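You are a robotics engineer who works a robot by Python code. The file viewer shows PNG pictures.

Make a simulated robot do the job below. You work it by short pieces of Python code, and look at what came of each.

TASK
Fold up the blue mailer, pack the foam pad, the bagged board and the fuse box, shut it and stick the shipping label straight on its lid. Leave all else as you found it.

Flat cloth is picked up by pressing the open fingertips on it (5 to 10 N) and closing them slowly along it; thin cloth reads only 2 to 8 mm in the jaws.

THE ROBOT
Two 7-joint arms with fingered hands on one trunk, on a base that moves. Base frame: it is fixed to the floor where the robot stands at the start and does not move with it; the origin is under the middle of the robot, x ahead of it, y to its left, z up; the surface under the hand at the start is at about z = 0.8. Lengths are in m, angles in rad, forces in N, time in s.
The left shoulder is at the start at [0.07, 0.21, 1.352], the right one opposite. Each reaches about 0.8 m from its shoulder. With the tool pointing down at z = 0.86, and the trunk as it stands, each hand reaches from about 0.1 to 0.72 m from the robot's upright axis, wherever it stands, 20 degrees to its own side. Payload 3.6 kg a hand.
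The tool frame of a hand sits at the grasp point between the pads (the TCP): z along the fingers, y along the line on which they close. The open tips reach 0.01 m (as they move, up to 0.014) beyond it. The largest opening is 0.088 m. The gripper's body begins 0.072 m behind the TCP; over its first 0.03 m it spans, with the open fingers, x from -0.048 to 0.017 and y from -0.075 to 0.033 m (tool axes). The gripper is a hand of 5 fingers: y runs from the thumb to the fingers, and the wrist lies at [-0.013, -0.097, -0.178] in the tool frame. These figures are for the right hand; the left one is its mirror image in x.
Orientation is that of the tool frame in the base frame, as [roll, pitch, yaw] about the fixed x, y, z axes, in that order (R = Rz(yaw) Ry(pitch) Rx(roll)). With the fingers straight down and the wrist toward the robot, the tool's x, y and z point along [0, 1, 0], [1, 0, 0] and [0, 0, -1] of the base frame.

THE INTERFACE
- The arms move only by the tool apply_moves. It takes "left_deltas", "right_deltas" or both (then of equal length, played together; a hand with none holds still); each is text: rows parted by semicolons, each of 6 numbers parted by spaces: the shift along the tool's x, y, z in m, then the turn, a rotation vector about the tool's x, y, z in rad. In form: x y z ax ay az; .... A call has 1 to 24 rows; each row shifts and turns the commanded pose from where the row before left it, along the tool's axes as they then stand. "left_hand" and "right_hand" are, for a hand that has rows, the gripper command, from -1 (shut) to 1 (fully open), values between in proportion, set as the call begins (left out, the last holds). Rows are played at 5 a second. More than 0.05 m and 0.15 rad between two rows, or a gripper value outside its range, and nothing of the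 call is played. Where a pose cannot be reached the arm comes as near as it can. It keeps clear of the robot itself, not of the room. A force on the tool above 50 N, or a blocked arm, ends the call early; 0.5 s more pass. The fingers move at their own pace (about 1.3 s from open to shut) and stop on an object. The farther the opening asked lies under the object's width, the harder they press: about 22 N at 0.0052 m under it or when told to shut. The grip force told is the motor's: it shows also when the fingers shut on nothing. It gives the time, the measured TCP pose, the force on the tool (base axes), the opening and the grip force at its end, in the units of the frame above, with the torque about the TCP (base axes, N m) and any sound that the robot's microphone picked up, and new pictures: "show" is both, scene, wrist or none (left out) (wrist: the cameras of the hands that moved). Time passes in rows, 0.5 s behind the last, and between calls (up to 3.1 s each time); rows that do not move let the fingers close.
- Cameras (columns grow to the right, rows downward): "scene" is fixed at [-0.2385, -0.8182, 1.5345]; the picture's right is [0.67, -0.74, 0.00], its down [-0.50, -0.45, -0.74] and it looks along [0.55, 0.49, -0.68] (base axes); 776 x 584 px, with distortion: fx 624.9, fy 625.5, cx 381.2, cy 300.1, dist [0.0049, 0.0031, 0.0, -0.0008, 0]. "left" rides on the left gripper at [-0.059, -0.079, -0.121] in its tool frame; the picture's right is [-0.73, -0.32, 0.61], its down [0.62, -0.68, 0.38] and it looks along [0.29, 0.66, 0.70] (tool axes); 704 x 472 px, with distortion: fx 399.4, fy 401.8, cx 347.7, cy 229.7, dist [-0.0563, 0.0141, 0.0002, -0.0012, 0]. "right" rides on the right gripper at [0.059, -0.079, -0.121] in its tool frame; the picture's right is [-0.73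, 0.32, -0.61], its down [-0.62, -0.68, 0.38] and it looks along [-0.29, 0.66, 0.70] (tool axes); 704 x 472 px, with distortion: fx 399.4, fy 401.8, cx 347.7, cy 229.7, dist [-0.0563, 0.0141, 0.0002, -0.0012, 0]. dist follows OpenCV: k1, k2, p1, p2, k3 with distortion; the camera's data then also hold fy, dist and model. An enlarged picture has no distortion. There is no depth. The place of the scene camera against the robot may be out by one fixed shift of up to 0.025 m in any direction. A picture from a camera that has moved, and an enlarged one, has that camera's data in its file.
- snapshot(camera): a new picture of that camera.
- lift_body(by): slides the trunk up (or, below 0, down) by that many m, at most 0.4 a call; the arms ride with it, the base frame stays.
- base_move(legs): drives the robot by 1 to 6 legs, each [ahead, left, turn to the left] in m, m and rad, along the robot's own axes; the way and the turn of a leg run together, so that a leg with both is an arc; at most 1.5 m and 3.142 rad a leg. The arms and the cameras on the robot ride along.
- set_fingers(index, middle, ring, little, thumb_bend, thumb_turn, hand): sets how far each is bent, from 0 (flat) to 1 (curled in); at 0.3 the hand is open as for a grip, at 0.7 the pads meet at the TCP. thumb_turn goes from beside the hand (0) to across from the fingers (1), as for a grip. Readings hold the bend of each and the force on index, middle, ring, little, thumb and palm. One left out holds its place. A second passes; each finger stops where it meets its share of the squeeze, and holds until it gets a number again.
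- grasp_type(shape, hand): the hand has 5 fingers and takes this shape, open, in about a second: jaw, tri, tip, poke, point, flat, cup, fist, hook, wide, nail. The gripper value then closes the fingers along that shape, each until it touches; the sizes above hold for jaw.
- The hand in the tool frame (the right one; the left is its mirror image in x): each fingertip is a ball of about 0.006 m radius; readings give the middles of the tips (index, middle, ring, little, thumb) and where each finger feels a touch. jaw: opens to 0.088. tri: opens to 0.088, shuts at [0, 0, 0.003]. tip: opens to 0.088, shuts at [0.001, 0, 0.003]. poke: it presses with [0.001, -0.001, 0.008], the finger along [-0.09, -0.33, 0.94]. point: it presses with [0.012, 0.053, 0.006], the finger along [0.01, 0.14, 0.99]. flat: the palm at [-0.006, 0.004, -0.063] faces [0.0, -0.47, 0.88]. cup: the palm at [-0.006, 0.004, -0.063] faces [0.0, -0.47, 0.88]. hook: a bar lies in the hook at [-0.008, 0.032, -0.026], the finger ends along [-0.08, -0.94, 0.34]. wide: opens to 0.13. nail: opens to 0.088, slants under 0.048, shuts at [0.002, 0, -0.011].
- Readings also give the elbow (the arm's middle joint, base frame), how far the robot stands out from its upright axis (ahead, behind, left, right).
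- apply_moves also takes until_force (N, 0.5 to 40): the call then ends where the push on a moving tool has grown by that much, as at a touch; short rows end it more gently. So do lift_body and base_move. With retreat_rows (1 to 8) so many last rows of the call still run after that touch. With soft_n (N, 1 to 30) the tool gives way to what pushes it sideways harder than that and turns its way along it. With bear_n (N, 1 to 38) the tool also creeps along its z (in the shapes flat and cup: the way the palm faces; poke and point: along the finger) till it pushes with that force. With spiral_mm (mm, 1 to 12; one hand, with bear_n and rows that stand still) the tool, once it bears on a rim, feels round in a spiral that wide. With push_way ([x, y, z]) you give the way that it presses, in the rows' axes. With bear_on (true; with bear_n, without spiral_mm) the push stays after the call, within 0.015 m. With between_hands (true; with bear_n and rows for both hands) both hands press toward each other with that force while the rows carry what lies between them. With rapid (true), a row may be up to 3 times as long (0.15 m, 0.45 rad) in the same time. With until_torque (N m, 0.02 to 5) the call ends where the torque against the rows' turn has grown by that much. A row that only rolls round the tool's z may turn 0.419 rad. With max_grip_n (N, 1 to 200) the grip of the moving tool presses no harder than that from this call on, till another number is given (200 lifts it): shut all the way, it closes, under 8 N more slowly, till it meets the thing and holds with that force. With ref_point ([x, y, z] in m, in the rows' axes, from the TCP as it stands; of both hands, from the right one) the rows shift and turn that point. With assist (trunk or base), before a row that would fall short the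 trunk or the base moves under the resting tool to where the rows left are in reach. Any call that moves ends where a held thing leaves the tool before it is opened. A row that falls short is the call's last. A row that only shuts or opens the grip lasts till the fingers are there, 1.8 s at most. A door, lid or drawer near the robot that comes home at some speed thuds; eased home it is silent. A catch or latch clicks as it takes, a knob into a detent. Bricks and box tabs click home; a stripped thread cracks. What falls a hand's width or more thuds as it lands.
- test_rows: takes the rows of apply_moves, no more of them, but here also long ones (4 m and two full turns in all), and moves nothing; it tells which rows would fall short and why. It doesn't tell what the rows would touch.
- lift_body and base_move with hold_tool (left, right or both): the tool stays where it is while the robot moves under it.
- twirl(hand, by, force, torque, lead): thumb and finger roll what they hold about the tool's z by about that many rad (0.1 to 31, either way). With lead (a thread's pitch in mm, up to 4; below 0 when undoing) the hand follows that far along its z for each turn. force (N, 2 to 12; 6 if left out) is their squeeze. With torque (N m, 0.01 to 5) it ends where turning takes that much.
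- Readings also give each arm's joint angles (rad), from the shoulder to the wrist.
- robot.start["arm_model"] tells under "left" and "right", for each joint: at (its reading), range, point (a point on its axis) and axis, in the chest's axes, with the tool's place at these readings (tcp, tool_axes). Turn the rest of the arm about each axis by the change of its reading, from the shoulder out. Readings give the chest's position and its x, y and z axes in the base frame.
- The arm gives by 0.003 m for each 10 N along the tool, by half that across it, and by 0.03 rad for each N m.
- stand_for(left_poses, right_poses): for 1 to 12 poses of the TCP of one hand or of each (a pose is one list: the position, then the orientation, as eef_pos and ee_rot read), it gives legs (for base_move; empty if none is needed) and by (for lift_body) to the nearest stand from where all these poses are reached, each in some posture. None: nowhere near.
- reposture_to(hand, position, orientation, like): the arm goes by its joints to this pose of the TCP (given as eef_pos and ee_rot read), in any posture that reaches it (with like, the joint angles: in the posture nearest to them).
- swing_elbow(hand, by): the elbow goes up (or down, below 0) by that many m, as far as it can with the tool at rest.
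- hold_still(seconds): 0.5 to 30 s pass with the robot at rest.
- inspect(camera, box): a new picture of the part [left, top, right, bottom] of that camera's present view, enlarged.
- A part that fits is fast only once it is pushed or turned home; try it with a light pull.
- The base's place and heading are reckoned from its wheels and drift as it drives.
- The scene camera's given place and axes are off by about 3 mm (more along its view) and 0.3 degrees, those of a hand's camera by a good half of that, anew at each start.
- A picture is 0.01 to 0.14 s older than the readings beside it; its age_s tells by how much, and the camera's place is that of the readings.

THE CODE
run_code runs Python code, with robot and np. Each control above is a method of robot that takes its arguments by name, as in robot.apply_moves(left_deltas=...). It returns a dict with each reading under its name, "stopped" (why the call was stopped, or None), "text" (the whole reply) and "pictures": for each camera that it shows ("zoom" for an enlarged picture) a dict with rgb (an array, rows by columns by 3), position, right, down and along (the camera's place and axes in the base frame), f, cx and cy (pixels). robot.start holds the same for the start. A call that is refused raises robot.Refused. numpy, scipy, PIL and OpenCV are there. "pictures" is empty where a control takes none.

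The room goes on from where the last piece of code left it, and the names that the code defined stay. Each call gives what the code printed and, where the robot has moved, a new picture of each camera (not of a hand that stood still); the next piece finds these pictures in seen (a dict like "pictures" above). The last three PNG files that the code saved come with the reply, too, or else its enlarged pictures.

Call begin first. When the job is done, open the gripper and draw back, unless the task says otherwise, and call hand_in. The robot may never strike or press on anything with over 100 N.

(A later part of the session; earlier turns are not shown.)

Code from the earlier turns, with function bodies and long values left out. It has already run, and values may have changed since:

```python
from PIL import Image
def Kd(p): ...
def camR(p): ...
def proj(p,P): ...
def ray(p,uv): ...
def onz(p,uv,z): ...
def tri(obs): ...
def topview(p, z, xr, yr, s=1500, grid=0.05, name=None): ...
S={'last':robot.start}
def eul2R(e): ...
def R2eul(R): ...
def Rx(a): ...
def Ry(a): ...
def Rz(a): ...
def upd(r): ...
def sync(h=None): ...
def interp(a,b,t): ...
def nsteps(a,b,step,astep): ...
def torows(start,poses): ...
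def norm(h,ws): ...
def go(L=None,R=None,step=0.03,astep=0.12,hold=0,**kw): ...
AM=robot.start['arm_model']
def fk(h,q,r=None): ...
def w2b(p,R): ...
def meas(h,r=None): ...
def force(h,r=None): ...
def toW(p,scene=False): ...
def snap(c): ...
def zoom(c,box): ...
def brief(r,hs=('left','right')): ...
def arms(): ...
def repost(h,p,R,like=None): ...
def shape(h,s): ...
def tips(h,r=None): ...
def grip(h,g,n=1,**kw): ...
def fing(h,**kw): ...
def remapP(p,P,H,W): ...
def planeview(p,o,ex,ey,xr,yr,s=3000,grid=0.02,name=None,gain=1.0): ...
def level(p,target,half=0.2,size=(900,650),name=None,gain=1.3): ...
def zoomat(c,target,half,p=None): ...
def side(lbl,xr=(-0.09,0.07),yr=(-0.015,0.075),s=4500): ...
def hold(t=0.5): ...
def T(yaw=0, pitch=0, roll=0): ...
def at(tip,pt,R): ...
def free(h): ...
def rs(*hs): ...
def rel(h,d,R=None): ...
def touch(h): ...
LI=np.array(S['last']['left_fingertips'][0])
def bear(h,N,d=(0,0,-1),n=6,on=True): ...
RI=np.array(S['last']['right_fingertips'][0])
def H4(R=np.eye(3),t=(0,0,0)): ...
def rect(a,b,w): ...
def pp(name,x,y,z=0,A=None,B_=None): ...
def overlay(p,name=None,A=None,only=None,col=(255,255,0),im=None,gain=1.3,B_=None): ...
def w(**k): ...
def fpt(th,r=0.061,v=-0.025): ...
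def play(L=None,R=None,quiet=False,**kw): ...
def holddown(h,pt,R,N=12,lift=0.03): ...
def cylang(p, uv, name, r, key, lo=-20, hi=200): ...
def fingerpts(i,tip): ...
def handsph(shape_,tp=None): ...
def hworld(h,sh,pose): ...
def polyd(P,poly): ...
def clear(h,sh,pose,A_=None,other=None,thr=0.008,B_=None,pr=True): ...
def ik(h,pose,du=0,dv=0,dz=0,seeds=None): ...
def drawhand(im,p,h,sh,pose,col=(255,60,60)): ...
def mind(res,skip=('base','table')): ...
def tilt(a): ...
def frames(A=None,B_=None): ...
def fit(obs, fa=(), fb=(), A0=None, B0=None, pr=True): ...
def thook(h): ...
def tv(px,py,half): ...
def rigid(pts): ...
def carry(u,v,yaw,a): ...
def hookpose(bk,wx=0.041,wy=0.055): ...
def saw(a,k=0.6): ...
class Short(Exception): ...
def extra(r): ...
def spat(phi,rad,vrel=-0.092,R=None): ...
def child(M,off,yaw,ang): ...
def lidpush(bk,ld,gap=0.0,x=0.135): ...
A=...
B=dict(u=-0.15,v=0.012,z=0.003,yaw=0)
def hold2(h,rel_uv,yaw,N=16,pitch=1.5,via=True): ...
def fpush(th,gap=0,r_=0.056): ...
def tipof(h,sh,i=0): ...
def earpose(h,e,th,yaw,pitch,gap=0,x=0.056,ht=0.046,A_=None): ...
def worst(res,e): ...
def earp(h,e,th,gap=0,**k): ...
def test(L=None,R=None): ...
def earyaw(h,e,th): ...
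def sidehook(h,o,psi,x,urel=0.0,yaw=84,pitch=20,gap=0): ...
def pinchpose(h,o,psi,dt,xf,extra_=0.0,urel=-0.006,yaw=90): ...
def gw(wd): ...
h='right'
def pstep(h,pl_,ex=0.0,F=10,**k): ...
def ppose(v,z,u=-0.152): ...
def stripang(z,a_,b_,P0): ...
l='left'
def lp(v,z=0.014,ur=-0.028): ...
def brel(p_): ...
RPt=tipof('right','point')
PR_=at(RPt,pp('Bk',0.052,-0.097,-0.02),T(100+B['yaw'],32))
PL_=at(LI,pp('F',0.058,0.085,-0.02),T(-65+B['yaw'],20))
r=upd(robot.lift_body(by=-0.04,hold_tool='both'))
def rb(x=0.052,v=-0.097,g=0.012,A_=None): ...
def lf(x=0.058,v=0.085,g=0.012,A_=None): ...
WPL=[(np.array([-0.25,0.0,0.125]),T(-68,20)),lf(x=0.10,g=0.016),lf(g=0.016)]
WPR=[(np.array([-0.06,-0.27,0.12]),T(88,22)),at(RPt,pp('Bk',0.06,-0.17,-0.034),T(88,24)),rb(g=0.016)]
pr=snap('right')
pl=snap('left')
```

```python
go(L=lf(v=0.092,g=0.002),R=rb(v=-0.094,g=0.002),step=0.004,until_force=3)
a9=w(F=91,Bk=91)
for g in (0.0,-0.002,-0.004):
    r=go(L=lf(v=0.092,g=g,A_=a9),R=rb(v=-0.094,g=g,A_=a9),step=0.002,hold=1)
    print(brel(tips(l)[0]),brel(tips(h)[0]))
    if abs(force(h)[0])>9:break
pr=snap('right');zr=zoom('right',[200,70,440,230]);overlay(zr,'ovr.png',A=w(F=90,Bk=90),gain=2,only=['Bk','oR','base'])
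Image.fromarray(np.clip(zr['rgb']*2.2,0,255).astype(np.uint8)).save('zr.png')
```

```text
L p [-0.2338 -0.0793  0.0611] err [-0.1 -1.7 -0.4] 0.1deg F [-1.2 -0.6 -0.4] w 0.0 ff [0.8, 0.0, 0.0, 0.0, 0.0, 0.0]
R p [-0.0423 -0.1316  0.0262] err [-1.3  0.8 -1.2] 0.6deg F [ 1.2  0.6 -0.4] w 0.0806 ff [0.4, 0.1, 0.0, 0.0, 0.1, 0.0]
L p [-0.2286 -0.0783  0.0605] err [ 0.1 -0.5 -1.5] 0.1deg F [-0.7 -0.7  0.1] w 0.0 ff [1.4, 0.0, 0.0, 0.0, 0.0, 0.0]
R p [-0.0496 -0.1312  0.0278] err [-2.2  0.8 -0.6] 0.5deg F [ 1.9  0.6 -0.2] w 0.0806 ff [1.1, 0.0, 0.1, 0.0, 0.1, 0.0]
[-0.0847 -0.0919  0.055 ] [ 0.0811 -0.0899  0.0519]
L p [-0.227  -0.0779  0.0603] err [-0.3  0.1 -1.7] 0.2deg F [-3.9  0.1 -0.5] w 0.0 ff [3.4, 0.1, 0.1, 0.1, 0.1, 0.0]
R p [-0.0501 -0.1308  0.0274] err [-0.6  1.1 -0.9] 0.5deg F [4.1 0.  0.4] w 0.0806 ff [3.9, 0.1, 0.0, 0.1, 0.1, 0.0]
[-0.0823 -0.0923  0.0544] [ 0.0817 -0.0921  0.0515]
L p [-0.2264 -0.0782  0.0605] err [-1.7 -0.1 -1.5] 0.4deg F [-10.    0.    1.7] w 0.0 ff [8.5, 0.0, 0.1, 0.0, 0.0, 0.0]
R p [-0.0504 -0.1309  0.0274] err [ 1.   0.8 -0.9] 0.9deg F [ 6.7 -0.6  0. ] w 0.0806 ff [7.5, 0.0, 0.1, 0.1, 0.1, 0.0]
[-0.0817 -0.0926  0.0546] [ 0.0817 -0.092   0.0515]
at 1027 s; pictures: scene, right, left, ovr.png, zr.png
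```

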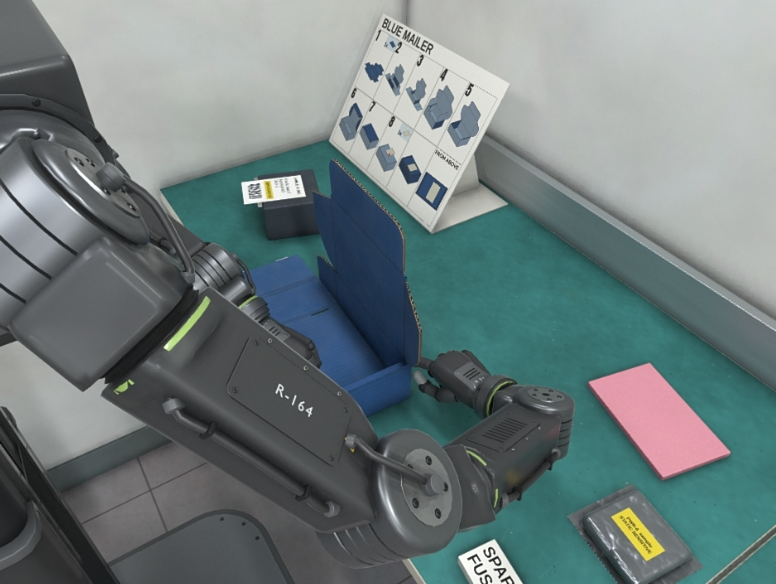

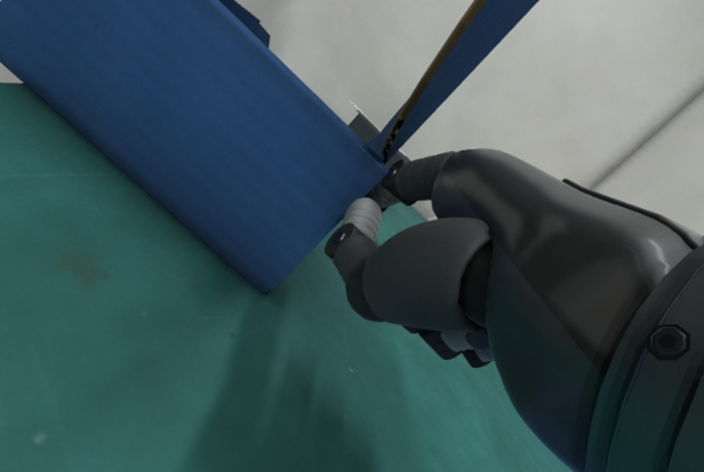

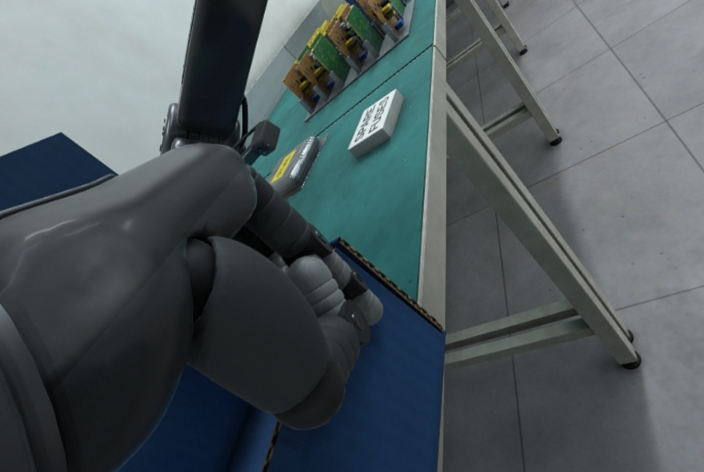

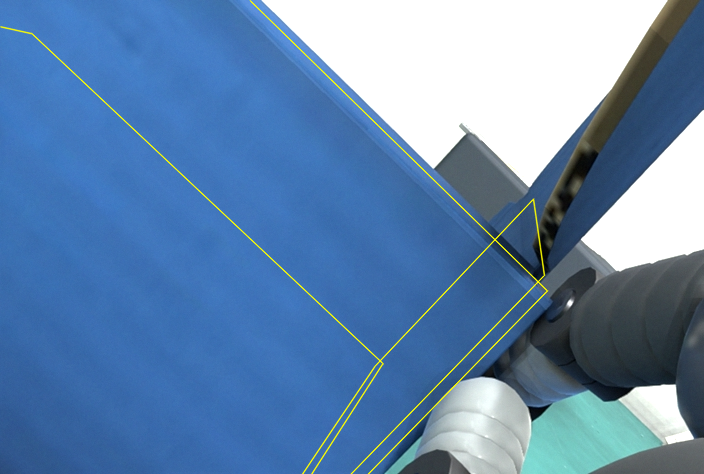

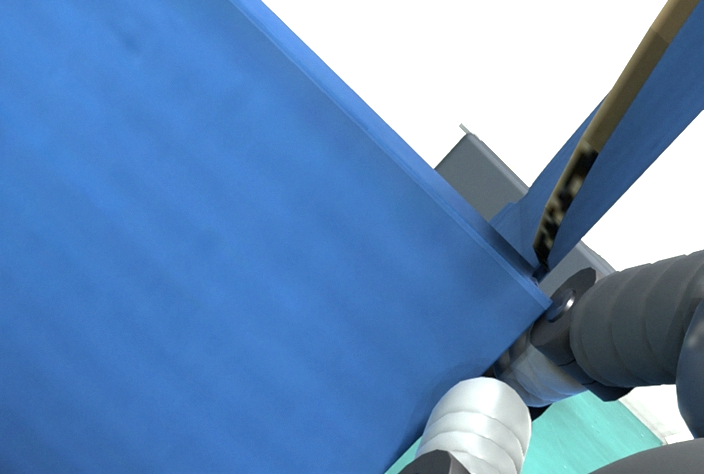

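```python
go(L=lf(v=0.092,g=0.014),R=rb(v=-0.094,g=0.016),step=0.003);rs()
zr=zoom('right',[200,70,440,230]);overlay(zr,'ovr.png',A=w(F=90,Bk=90),gain=2,only=['Bk','oR','base'])
go(L=[lf(x=0.11,v=0.06,g=0.014),(np.array([-0.175,0.04,0.10]),T(-90,14))],step=0.02,until_force=4)
zl=zoomat('left',pp('base',-0.02,-0.105,0.035),0.08);Image.fromarray(np.clip(zl['rgb']*2.6,0,255).astype(np.uint8)).save('l.png')
```

```text
L p [-0.2444 -0.0762  0.0586] err [ 1.3  0.6 -2.5] 0.2deg F [-0.5 -0.4  1.2] w 0.0 ff [0.1, 0.0, 0.1, 0.0, 0.0, 0.1]
R p [-0.0291 -0.132   0.0239] err [-2.1  1.3 -2.6] 0.4deg F [-0.3  0.6 -0.3] w 0.0 ff [0.0, 0.1, 0.1, 0.0, 0.1, 0.0]
L p [-0.177   0.0399  0.101 ] err [-2.  -0.1  1. ] 0.5deg F [ 1.1 -0.2  0.5] w 0.0 ff [0.0, 0.0, 0.1, 0.1, 0.0, 0.0]
at 1038 s; pictures: scene, right, left, ovr.png, l.png
```

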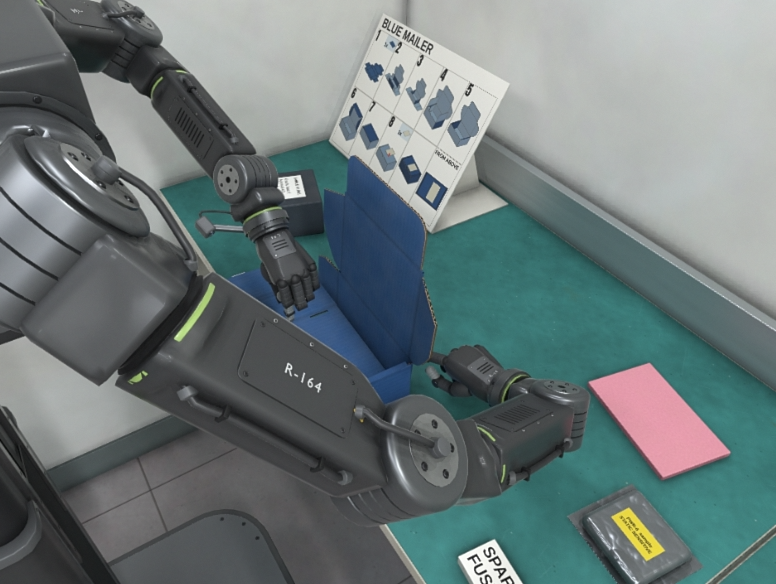

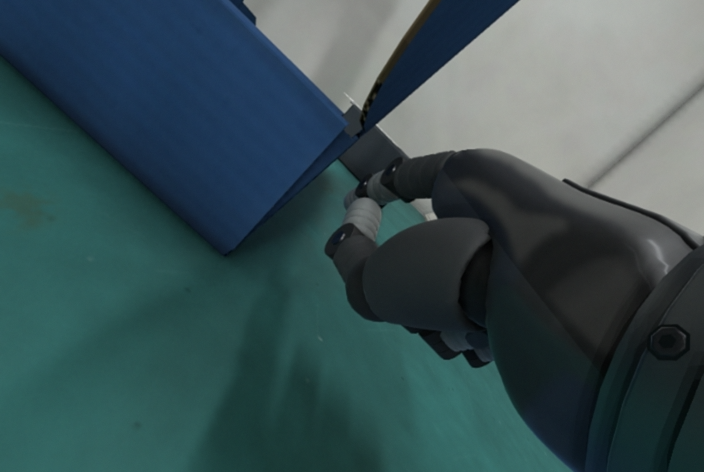

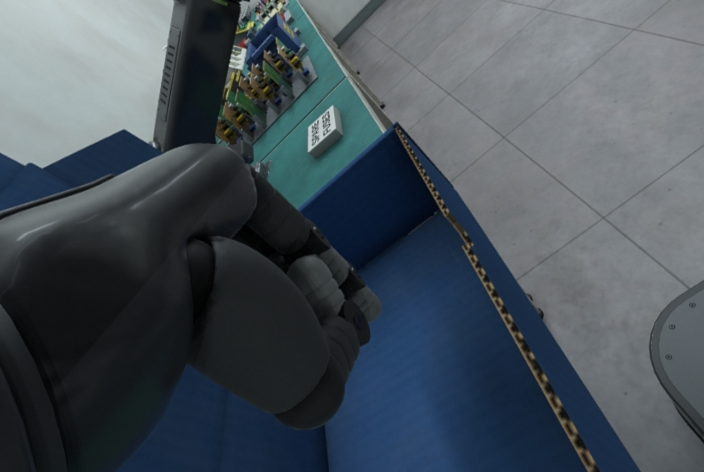

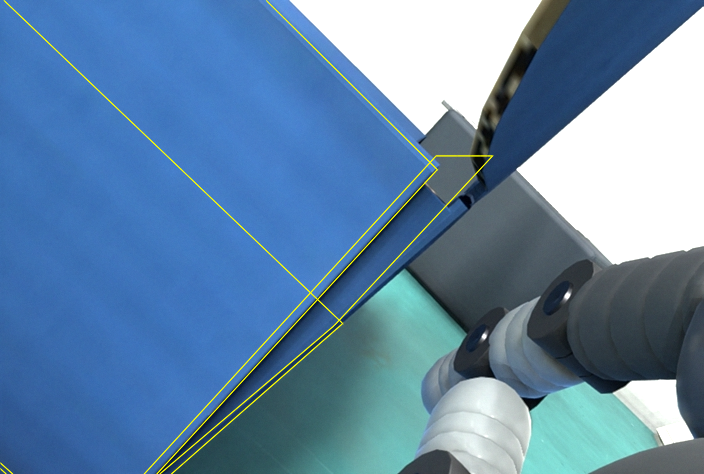

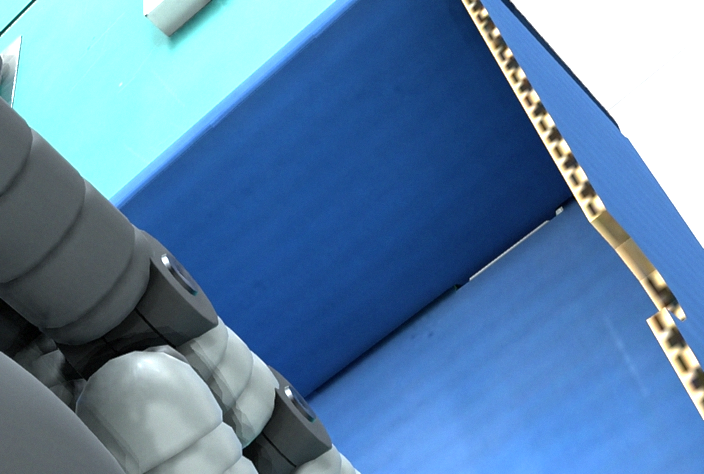

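```python
PALM={'left':np.array([0.006,0.004,-0.063]),'right':np.array([-0.006,0.004,-0.063])}
go(L=(np.array([-0.17,0.02,0.13]),T(-90,24)),step=0.02,quiet=True);shape(l,'flat');rs(l)
Rl=T(-88+B['yaw'],28)
def lpalm(z,ur=-0.008,v=-0.100): return at(PALM['left'],pp('base',ur,v,z),Rl)
A.update(F=87,Bk=86.5)
clear('left','flat',lpalm(0.081),other=('right','point',rb(v=-0.094,g=0,A_=a9)),thr=0.014);print(ik('left',lpalm(0.081)))
```

```text
left flat | iR/thumb1:-6 sR/thumb1:-5 sR/thumb2:-5 iR/thumb2:-4 eFR/thumb1:-2 oR/thumb2:0 eFR/thumb2:0 oR/thumb1:2 F/cam:3 sR/palm:7 iR/palm:8 oR/thumb3:10
(np.float64(0.0), array([ 0.42,  0.33, -1.23,  1.48,  1.6 , -0.54, -1.25]), array([-0.29,  0.29,  0.23]))
at 1039 s; pictures: scene, left
```

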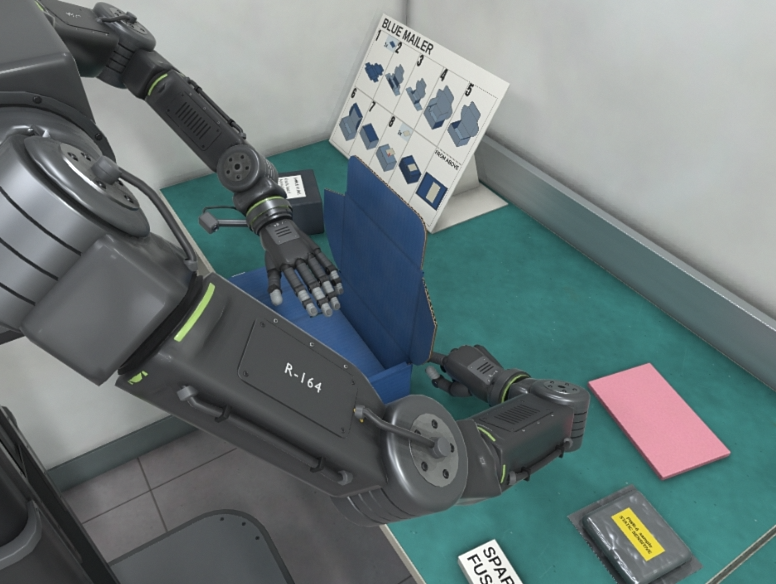

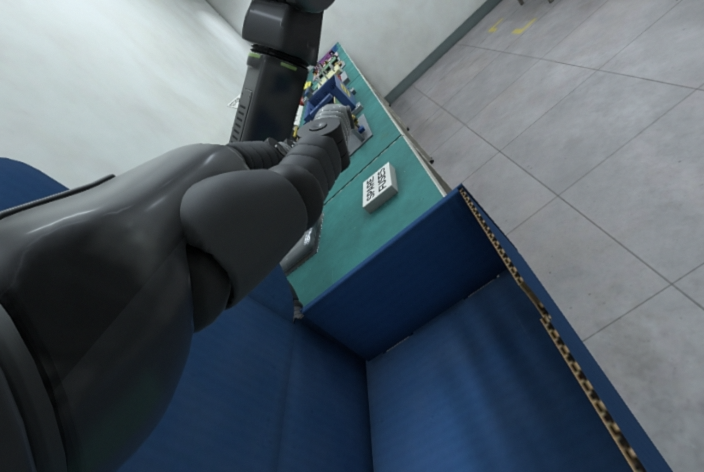

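```python
Rl=T(-90+B['yaw'],22)
clear('left','flat',lpalm(0.081,ur=-0.004,v=-0.095),other=('right','point',rb(v=-0.094,g=0,A_=a9)),thr=0.014)
go(L=[lpalm(0.14,ur=-0.004,v=-0.095),lpalm(0.102,ur=-0.004,v=-0.095)],step=0.02,until_force=4);rs(l)
go(L=lpalm(0.075,ur=-0.004,v=-0.095),step=0.002,until_force=4);print(touch(l))
r=bear(l,7,n=5);print(touch(l))
go(R=rb(v=-0.094,g=0.0,A_=a9),step=0.003,until_force=5)
sync(l);r=bear(l,30,n=12);print(touch(l),r['left_bend']);brief(r)
zl=zoomat('left',pp('base',-0.03,-0.108,0.006),0.045);Image.fromarray(np.clip(zl['rgb']*3,0,255).astype(np.uint8)).save('l.png')
```

```text
left flat | sR/thumb2:-6 iR/thumb2:-5 oR/thumb2:-3 iR/thumb1:-2 eFR/thumb2:-1 sR/thumb1:0 eFR/thumb1:0 oR/thumb3:2 sR/thumb3:3 oR/thumb1:6 sR/palm:7 iR/palm:8
L p [-0.1582 -0.1076  0.0454] err [-0.4 -1.8  0.3] 0.2deg F [ 0.3  0.1 -0.3] w 0.0 ff [0.0, 0.0, 0.0, 0.0, 0.1, 0.0]
  STOP: stopped in row 12 (left hand): the force on the tool changed by as much as was asked; the commanded pose now l
L p [-0.159  -0.1061  0.0264] err [0. 0. 0.] 0.0deg F [-0.3 -0.6  0.6] w 0.0 ff [0.0, 0.1, 0.0, 0.0, 2.2, 0.0]
left_touch: [-, -, -, -, [-0.0202, 0.0158, -0.0539]]
  >> heard: click, click
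L p [-0.1577 -0.1051  0.0251] err [ 1.4  1.  -1.3] 0.2deg F [-0.3 -0.2  5.8] w 0.0 ff [0.0, 0.1, 0.0, 0.0, 7.4, 0.0]
left_touch: [-, -, -, -, [-0.0248, 0.0171, -0.0501]]
R p [-0.0449 -0.1316  0.0298] err [2.6 0.4 1.4] 0.4deg F [ 2.1 -0.4 -0.2] w 0.0806 ff [1.6, 0.0, 0.0, 0.1, 0.1, 0.0]
L p [-0.1591 -0.1067  0.0244] err [-1.2 -1.7 -0.8] 0.5deg F [-3.5 -0.1 30.3] w 0.0 ff [0.0, 0.1, 0.0, 0.1, 30.5, 0.0]
left_touch: [-, -, -, -, [-0.0252, 0.0195, -0.0494]] [0.02, 0.0, 0.0, 0.01, 0.7, 0.01]
L p [-0.1591 -0.1067  0.0244] err [-1.2 -1.7 -0.8] 0.5deg F [-3.5 -0.1 30.3] w 0.0 ff [0.0, 0.1, 0.0, 0.1, 30.5, 0.0]
R p [-0.0473 -0.1327  0.0297] err [ 0.2 -0.6  1.3] 0.4deg F [ 1.3  0.3 -0.2] w 0.0 ff [1.2, 0.0, 0.0, 0.0, 0.0, 0.1]
at 1056 s; pictures: scene, right, left, l.png
```

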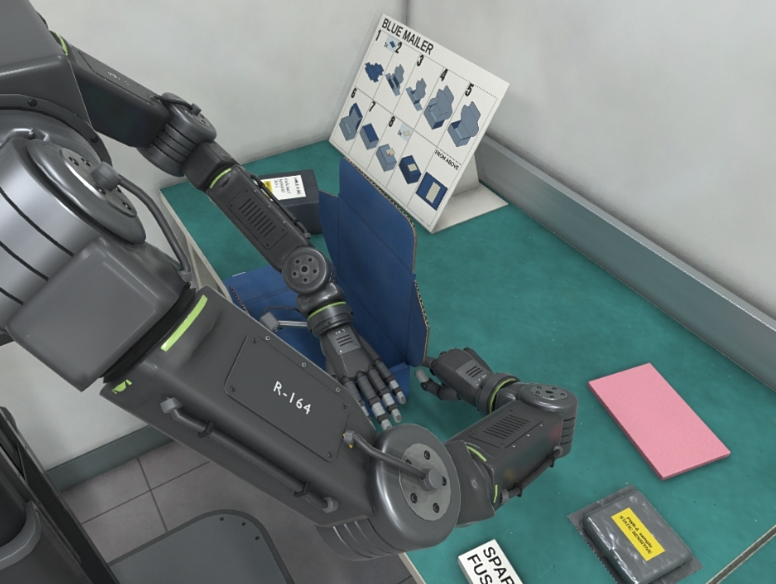

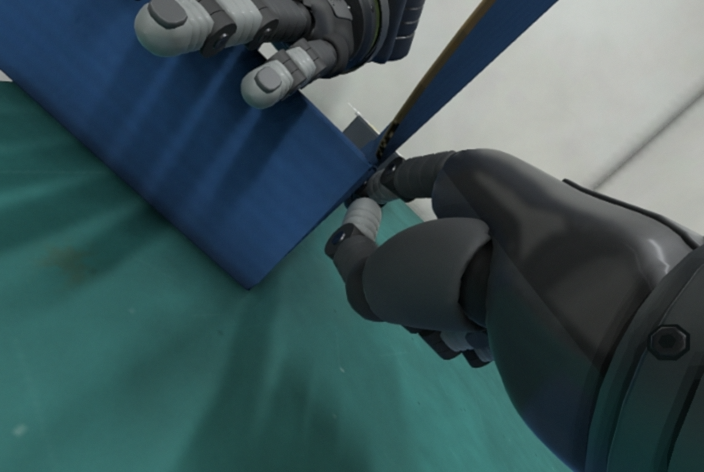

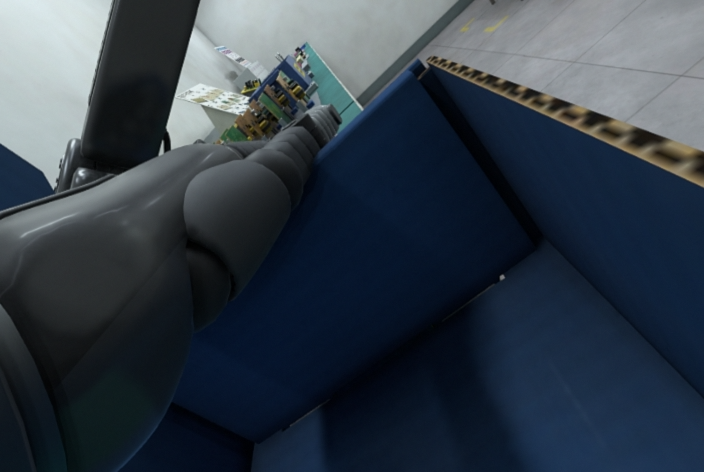

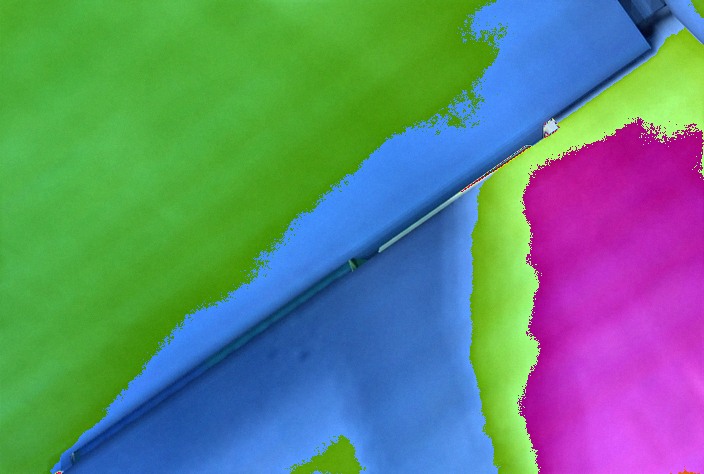

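```python
def sv(p_,name,g=2.0): Image.fromarray(np.clip(p_['rgb']*float(g),0,255).astype(np.uint8)).save(name)
zl=zoom('left',[420,230,560,340]);sv(zl,'l.png',2.5)
zc=zoom('left',[370,30,500,117]);sv(zc,'c.png',2)
pl=snap('left');overlay(pl,'ovl.png',A=w(F=90,sR=90,iR=90),gain=2,only=['F','base','iR','oR'])
```

```text
at 1056 s; pictures: l.png, c.png, ovl.png
```

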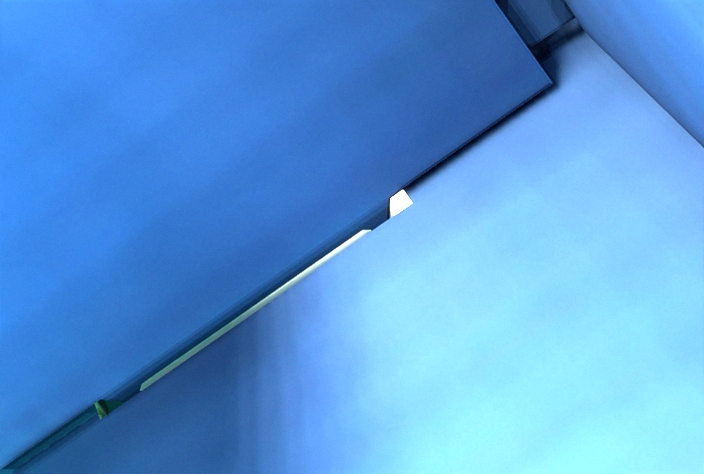

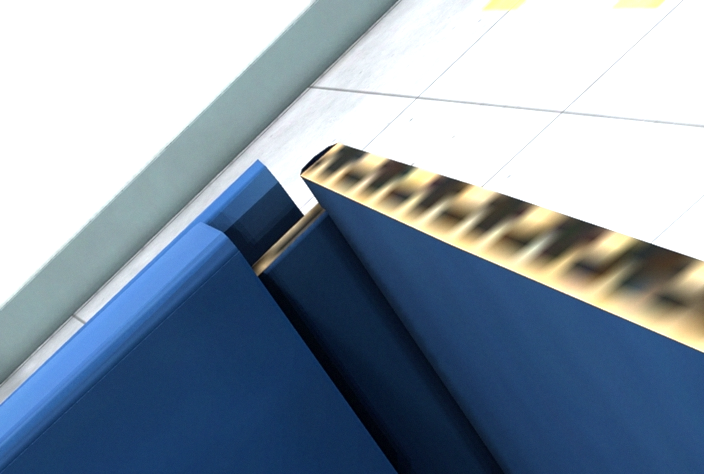

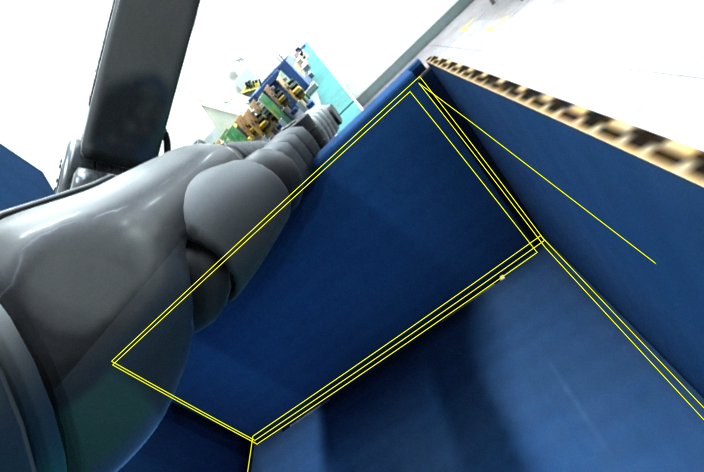

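```python
sync(l);r=bear(l,38,n=12);print(touch(l));brief(r)
zl2=zoom('left',[420,230,560,340]);sv(zl2,'l.png',2.5)
zc=zoom('left',[370,30,500,117]);sv(zc,'c.png',2)
```

```text
L p [-0.1568 -0.1071  0.022 ] err [ 2.3 -0.4 -2.4] 0.8deg F [ 0.5 -2.6 38. ] w 0.0 ff [0.0, 0.0, 0.0, 0.0, 37.0, 0.0]
left_touch: [-, -, -, -, [-0.0276, 0.0203, -0.0514]]
L p [-0.1568 -0.1071  0.022 ] err [ 2.3 -0.4 -2.4] 0.8deg F [ 0.5 -2.6 38. ] w 0.0 ff [0.0, 0.0, 0.0, 0.0, 37.0, 0.0]
R p [-0.0473 -0.1328  0.03  ] err [ 0.1 -0.8  1.6] 0.4deg F [0.2 0.1 0.4] w 0.0808 ff [0.2, 0.0, 0.0, 0.0, 0.0, 0.1]
at 1059 s; pictures: scene, right, l.png, c.png
```

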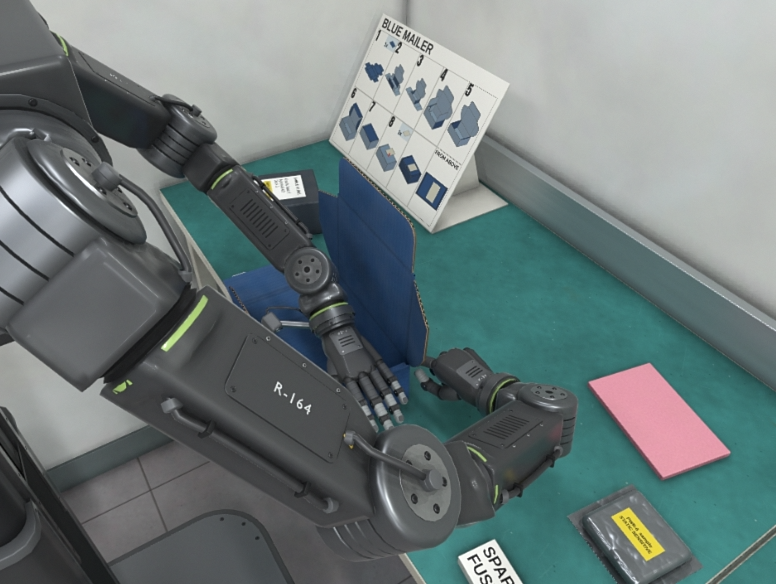

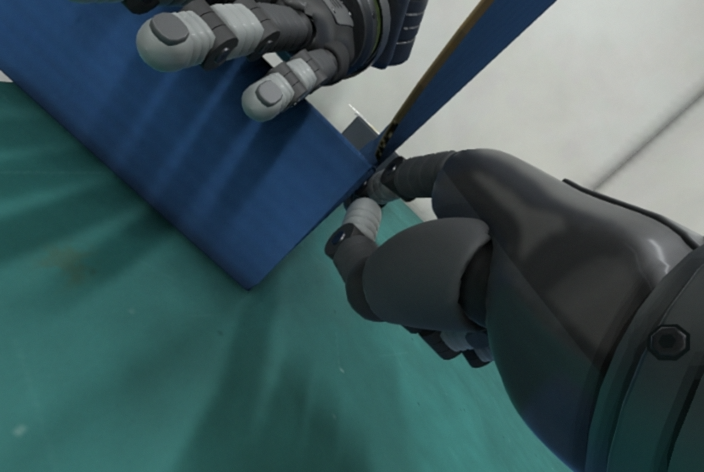

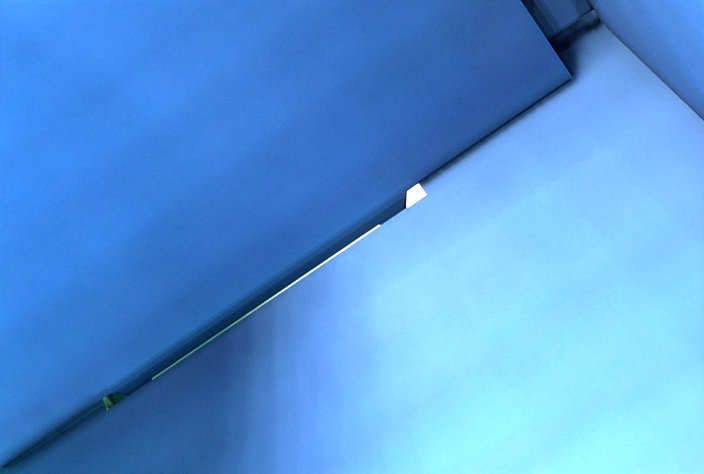

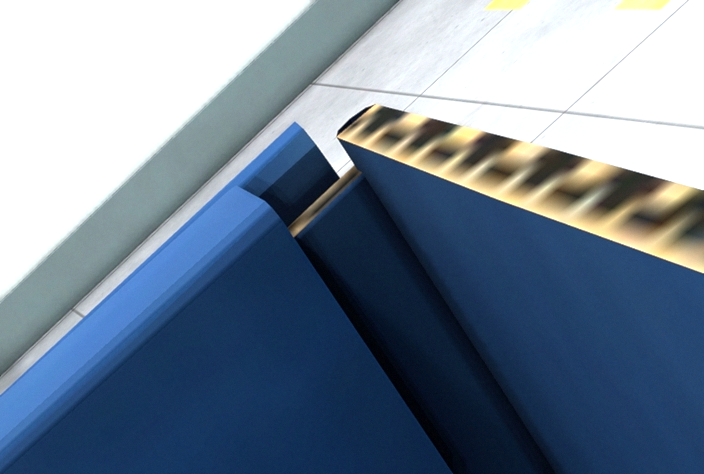

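```python
r=bear(l,38,n=8)
go(R=[rb(v=-0.094,g=0.02),at(RPt,pp('Bk',0.06,-0.19,-0.04),T(88,22))],step=0.006);rs(h)
zl3=zoom('left',[420,230,560,340]);sv(zl3,'l0.png',2.5)
sync(l);go(L=rel(l,[0,0,0.018]),step=0.002);rs(l)
go(L=lpalm(0.090,ur=-0.004,v=-0.095),step=0.002,until_force=2)
zl3=zoom('left',[420,250,560,360]);sv(zl3,'l.png',2.5)
zc=zoom('left',[370,50,500,137]);sv(zc,'c.png',2)
```

```text
L p [-0.157  -0.107   0.0218] err [ 2.  -0.3 -2.6] 0.7deg F [ 0.3 -2.4 37.7] w 0.0 ff [0.0, 0.1, 0.0, 0.0, 37.7, 0.0]
R p [-0.0233 -0.2355  0.0445] err [ 1.  -0.   2.9] 0.4deg F [-0.2  0.1 -0.9] w 0.0001 ff [0.1, 0.0, 0.0, 0.0, 0.1, 0.0]
L p [-0.1576 -0.1074  0.0266] err [  0.8  -0.5 -14. ] 1.4deg F [ 0.6 -0.9  1.8] w 0.0 ff [0.1, 0.0, 0.0, 0.0, 2.1, 0.0]
  STOP: stopped in row 3 (left hand): the force on the tool changed by as much as was asked; the commanded pose now li
L p [-0.1568 -0.1066  0.0253] err [0. 0. 0.] 0.0deg F [-0.5  0.5  2. ] w 0.0 ff [0.0, 0.1, 0.1, 0.0, 2.1, 0.0]
at 1070 s; pictures: scene, right, l0.png, l.png, c.png
```

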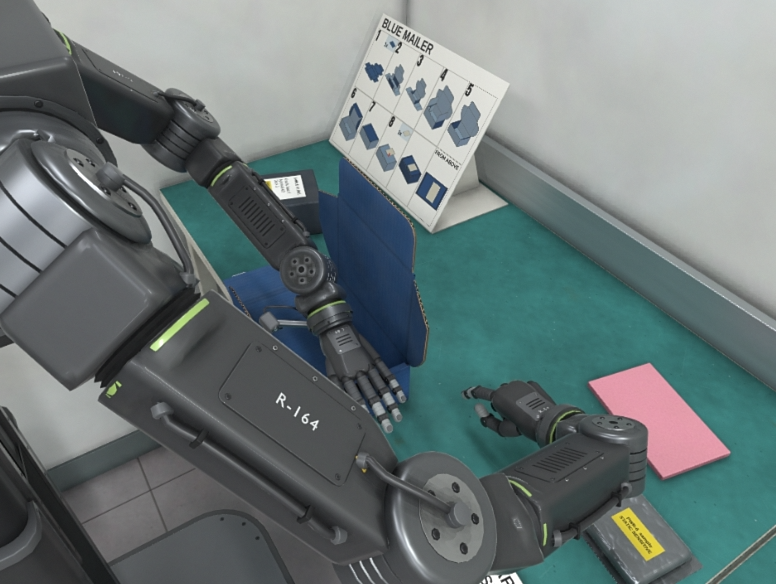

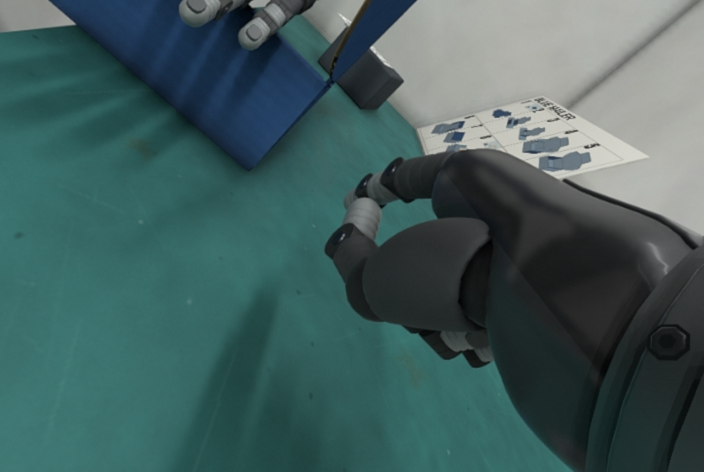

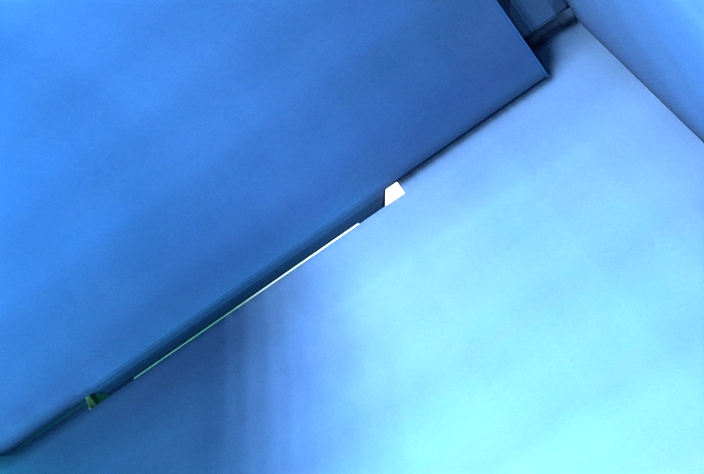

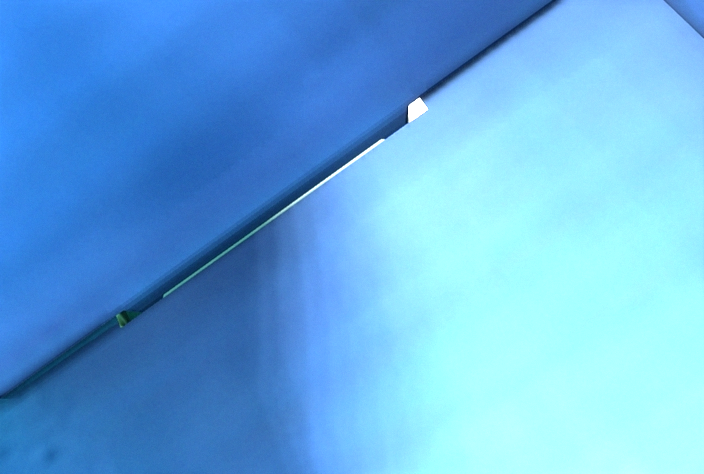

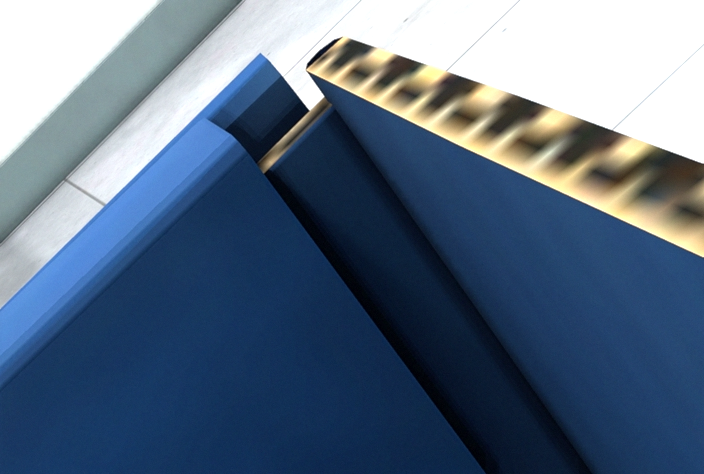

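```python
go(L=rel(l,[0,0,0.015]),step=0.003,hold=5);rs(l)
zl3=zoom('left',[400,280,540,374]);sv(zl3,'l.png',2.5)
go(L=rel(l,[0,0,-0.02]),step=0.002,until_force=4)
r=bear(l,15,n=8)
# right hand to the front wall, near the right end
Rr=T(55,15)
def rf(g,x=0.058,v=0.085,A_=None): return at(RPt,pp('F',x,v,-0.009-g,A_),Rr)
for P in [rf(0.02),rf(0,A_=a9)]:
    print(ik('right',P)[:2],end=' ');clear('right','point',P,other=('left','flat',meas('left')),thr=0.02)
```

```text
L p [-0.1575 -0.1059  0.0386] err [-0.7  0.6 -1.7] 0.3deg F [-0.5 -0.4  0.3] w 0.0 ff [0.0, 0.0, 0.0, 0.1, 0.0, 0.0]
  STOP: stopped in row 10 (left hand): the force on the tool changed by as much as was asked; the commanded pose now l
L p [-0.1583 -0.1064  0.0248] err [0. 0. 0.] 0.0deg F [-0.4  0.5  1.3] w 0.0 ff [0.0, 0.1, 0.1, 0.1, 2.1, 0.0]
L p [-0.1598 -0.106   0.0246] err [-1.5  0.4 -0.2] 0.4deg F [-2.8 -1.6 15.5] w 0.0 ff [0.0, 0.0, 0.1, 0.0, 15.5, 0.0]
(np.float64(0.0), array([ 0.4 ,  1.17, -1.73,  2.24,  2.36,  0.47, -1.77])) right point | F/index3:20
(np.float64(0.0), array([ 0.54,  1.16, -1.8 ,  2.22,  2.42,  0.45, -1.75])) right point | F/index3:-4 F/index2:-4 oR/middle1:4 oR/middle2:4 F/middle1:6 F/middle2:6 eFR/middle1:6 eFR/middle2:6 sR/middle1:7 sR/middle2:7 F/index1:11 iR/middle1:12
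at 1077 s; pictures: scene, l.png
```

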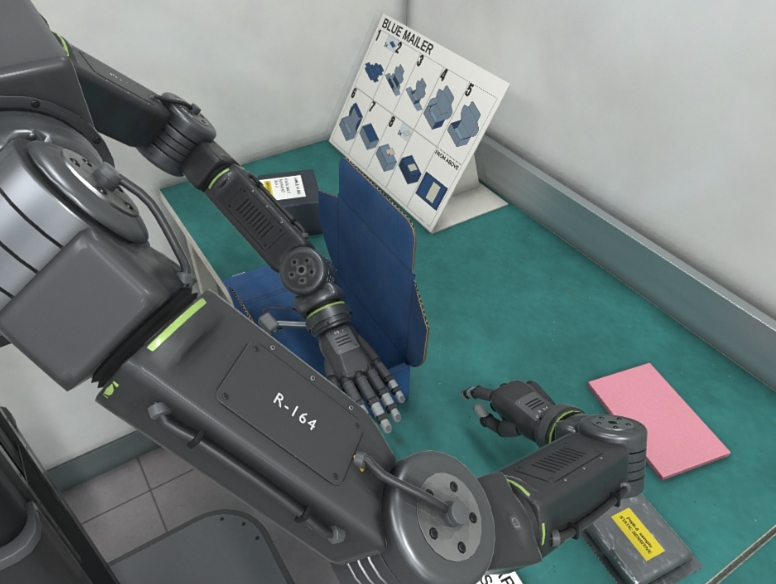

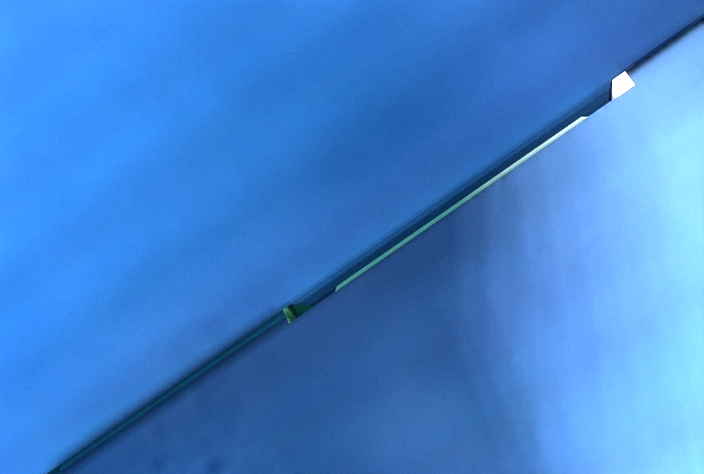

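```python
Rr=T(74,14)
WP=[(np.array([-0.12,-0.30,0.11]),T(85,18)),(np.array([-0.27,-0.26,0.10]),T(76,14)),rf(0.03,v=0.11,x=0.065),rf(0.014)]
for P in WP+[rf(0,A_=a9)]:
    print(ik('right',P)[:2],end=' ');clear('right','point',P,other=('left','flat',meas('left')),thr=0.015)
```

```text
(np.float64(0.0), array([ 0.12,  1.19, -0.56,  1.6 ,  2.21, -1.1 , -1.72])) right point | 
(np.float64(0.0), array([ 0.42,  1.63, -1.49,  2.15,  2.77, -0.38, -2.26])) right point | 
(np.float64(0.0), array([ 0.52,  1.28, -1.68,  2.19,  0.47, -0.07,  0.05])) right point | 
(np.float64(0.0), array([ 0.48,  1.18, -1.59,  2.16,  0.59, -0.15, -0.06])) right point | F/middle1:7 F/middle2:7 eFR/middle1:8 eFR/middle2:8 oR/middle1:8 oR/middle2:8 oR/ring1:10 oR/ring2:10 sR/ring1:10 sR/ring2:10 sR/middle1:11 sR/middle2:11
(np.float64(0.0), array([ 0.6 ,  1.17, -1.67,  2.13,  0.71, -0.13, -0.12])) right point | F/index2:-5 F/index3:-5 sR/middle1:-1 sR/middle2:-1 oR/middle1:-1 oR/middle2:-1 OTHER/little1:3 OTHER/little2:3 OTHER/ring1:4 OTHER/ring2:4 iR/middle1:4 iR/middle2:4
at 1077 s; pictures: none, as the robot has not moved
```

```python
for sh,tp in (('poke',RI),('point',RPt)):
  for v,yaw,pt in [(0.07,60,20),(0.07,45,20),(0.06,30,15),(0.08,45,35)]:
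    P=at(tp,pp('F',0.058,v,-0.009,a9),T(yaw,pt));print(v,yaw,pt,ik('right',P)[:2],end=' ');clear('right',sh,P,a9,other=('left','flat',meas('left')),thr=0.012)
```

```text
0.07 60 20 (np.float64(0.0), array([ 0.71,  1.  , -1.91,  2.19,  2.45,  0.47, -1.73])) right poke | F/index3:0 F/index2:0 F/middle2:6 F/middle3:6 OTHER/little2:10 OTHER/little3:11 F/ring2:12 OTHER/little1:12 F/ring3:12
0.07 45 20 (np.float64(0.0), array([ 0.31,  0.98, -1.56,  2.24,  2.47,  0.67, -1.84])) right poke | F/index3:0 F/index2:0 F/middle2:6 F/middle3:6 F/ring2:11 iR/ring2:11 F/ring3:11 iR/ring3:11 sR/ring2:11 sR/ring3:12
0.06 30 15 (np.float64(0.0), array([ 0.07,  0.82, -1.34,  2.27,  2.57,  0.97, -1.97])) right poke | F/index2:-1 F/index3:-1 F/middle2:6 F/middle3:7 F/ring2:12
0.08 45 35 (np.float64(0.0), array([-0.67,  0.57, -0.41,  2.1 ,  1.68, -0.14, -1.58])) right poke | F/index3:0 F/index2:3 sR/ring2:3 sR/ring3:3 iR/ring2:5 iR/ring3:5 F/middle2:6 F/middle3:6 oR/ring2:6 F/ring2:6 oR/ring3:6 F/ring3:7
0.07 60 20 (np.float64(0.0), array([ 0.51,  1.13, -1.75,  2.15,  2.16,  0.33, -1.55])) right point | F/middle1:-1 F/middle2:-1 oR/ring1:0 oR/ring2:0 F/index3:0 sR/ring1:0 sR/ring2:0 oR/middle1:0 oR/middle2:0 eFR/middle1:1 eFR/middle2:1 F/index2:1
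0.07 45 20 (np.float64(0.0), array([ 0.11,  1.08, -1.45,  2.2 ,  2.23,  0.56, -1.68])) right point | F/index3:0 F/index2:2 oR/ring1:7 oR/ring2:7 sR/ring1:9 sR/ring2:9 F/middle1:10 F/middle2:10 F/ring1:10 F/ring2:10 oR/middle1:11 oR/middle2:11
0.06 30 15 (np.float64(0.0), array([-0.1 ,  0.92, -1.29,  2.27,  2.39,  0.88, -1.87])) right point | F/index3:0 F/index2:2
0.08 45 35 (np.float64(0.0), array([-0.79,  0.45, -0.22,  1.99,  2.04, -0.38, -2.01])) right point | F/index3:0 F/index2:5
at 1077 s; pictures: none, as the robot has not moved
```

```python
Rr=T(55,18)
def rf(g,x=0.058,v=0.065,A_=None): return at(RI,pp('F',x,v,-0.009-g,A_),Rr)
go(R=(np.array([-0.10,-0.29,0.12]),T(82,18)),step=0.025,until_force=5,quiet=True);shape(h,'poke');rs(h)
go(R=[(np.array([-0.22,-0.27,0.11]),T(65,18)),(np.array([-0.275,-0.17,0.08]),T(55,18)),rf(0.03,v=0.08),rf(0.012)],step=0.02,until_force=5);arms();rs(h)
r=go(R=rf(-0.001,A_=a9),step=0.002,until_force=7);print(brel(tips(h)[0]))
sync(l);r=bear(l,38,n=12);brief(r)
zl3=zoom('left',[420,230,560,340]);sv(zl3,'l.png',2.5)
zc=zoom('left',[370,30,500,117]);sv(zc,'c.png',2)
```

```text
R p [-0.2452 -0.0514  0.0624] err [-1.8  1.1  1.9] 0.3deg F [-0.3  0.1 -0.5] w 0.0001 ff [0.0, 0.0, 0.1, 0.0, 0.1, 0.0]
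left q [0.768, 0.386, -1.669, 1.525, 1.752, -0.307, -1.087] elbowW [-0.2178  0.3011  0.2801]
right q [-0.642, 0.405, -0.349, 2.248, 0.689, -0.686, -0.754] elbowW [-0.5713 -0.3186  0.2449]
chestW [-0.4916  0.0035  0.4918] base [-0.171, -0.2446, -0.268]
R p [-0.2279 -0.0532  0.0606] err [-1.5  0.3 -1.1] 0.2deg F [-5.3  2.2 -1.7] w 0.0001 ff [5.4, 0.0, 0.0, 0.1, 0.0, 0.0]
[-0.0848 -0.0665  0.0553]
L p [-0.1599 -0.1063  0.0229] err [-2.1 -1.7 -1.2] 0.9deg F [-1.3 -0.3 35.8] w 0.0 ff [0.1, 0.0, 0.0, 0.0, 36.2, 0.0]
L p [-0.1599 -0.1063  0.0229] err [-2.1 -1.7 -1.2] 0.9deg F [-1.3 -0.3 35.8] w 0.0 ff [0.1, 0.0, 0.0, 0.0, 36.2, 0.0]
R p [-0.229  -0.0542  0.0607] err [-2.6 -0.6 -1. ] 0.3deg F [-7.9 -1.8  1.1] w 0.0001 ff [7.3, 0.1, 0.0, 0.0, 0.0, 0.0]
at 1106 s; pictures: scene, right, l.png, c.png
```

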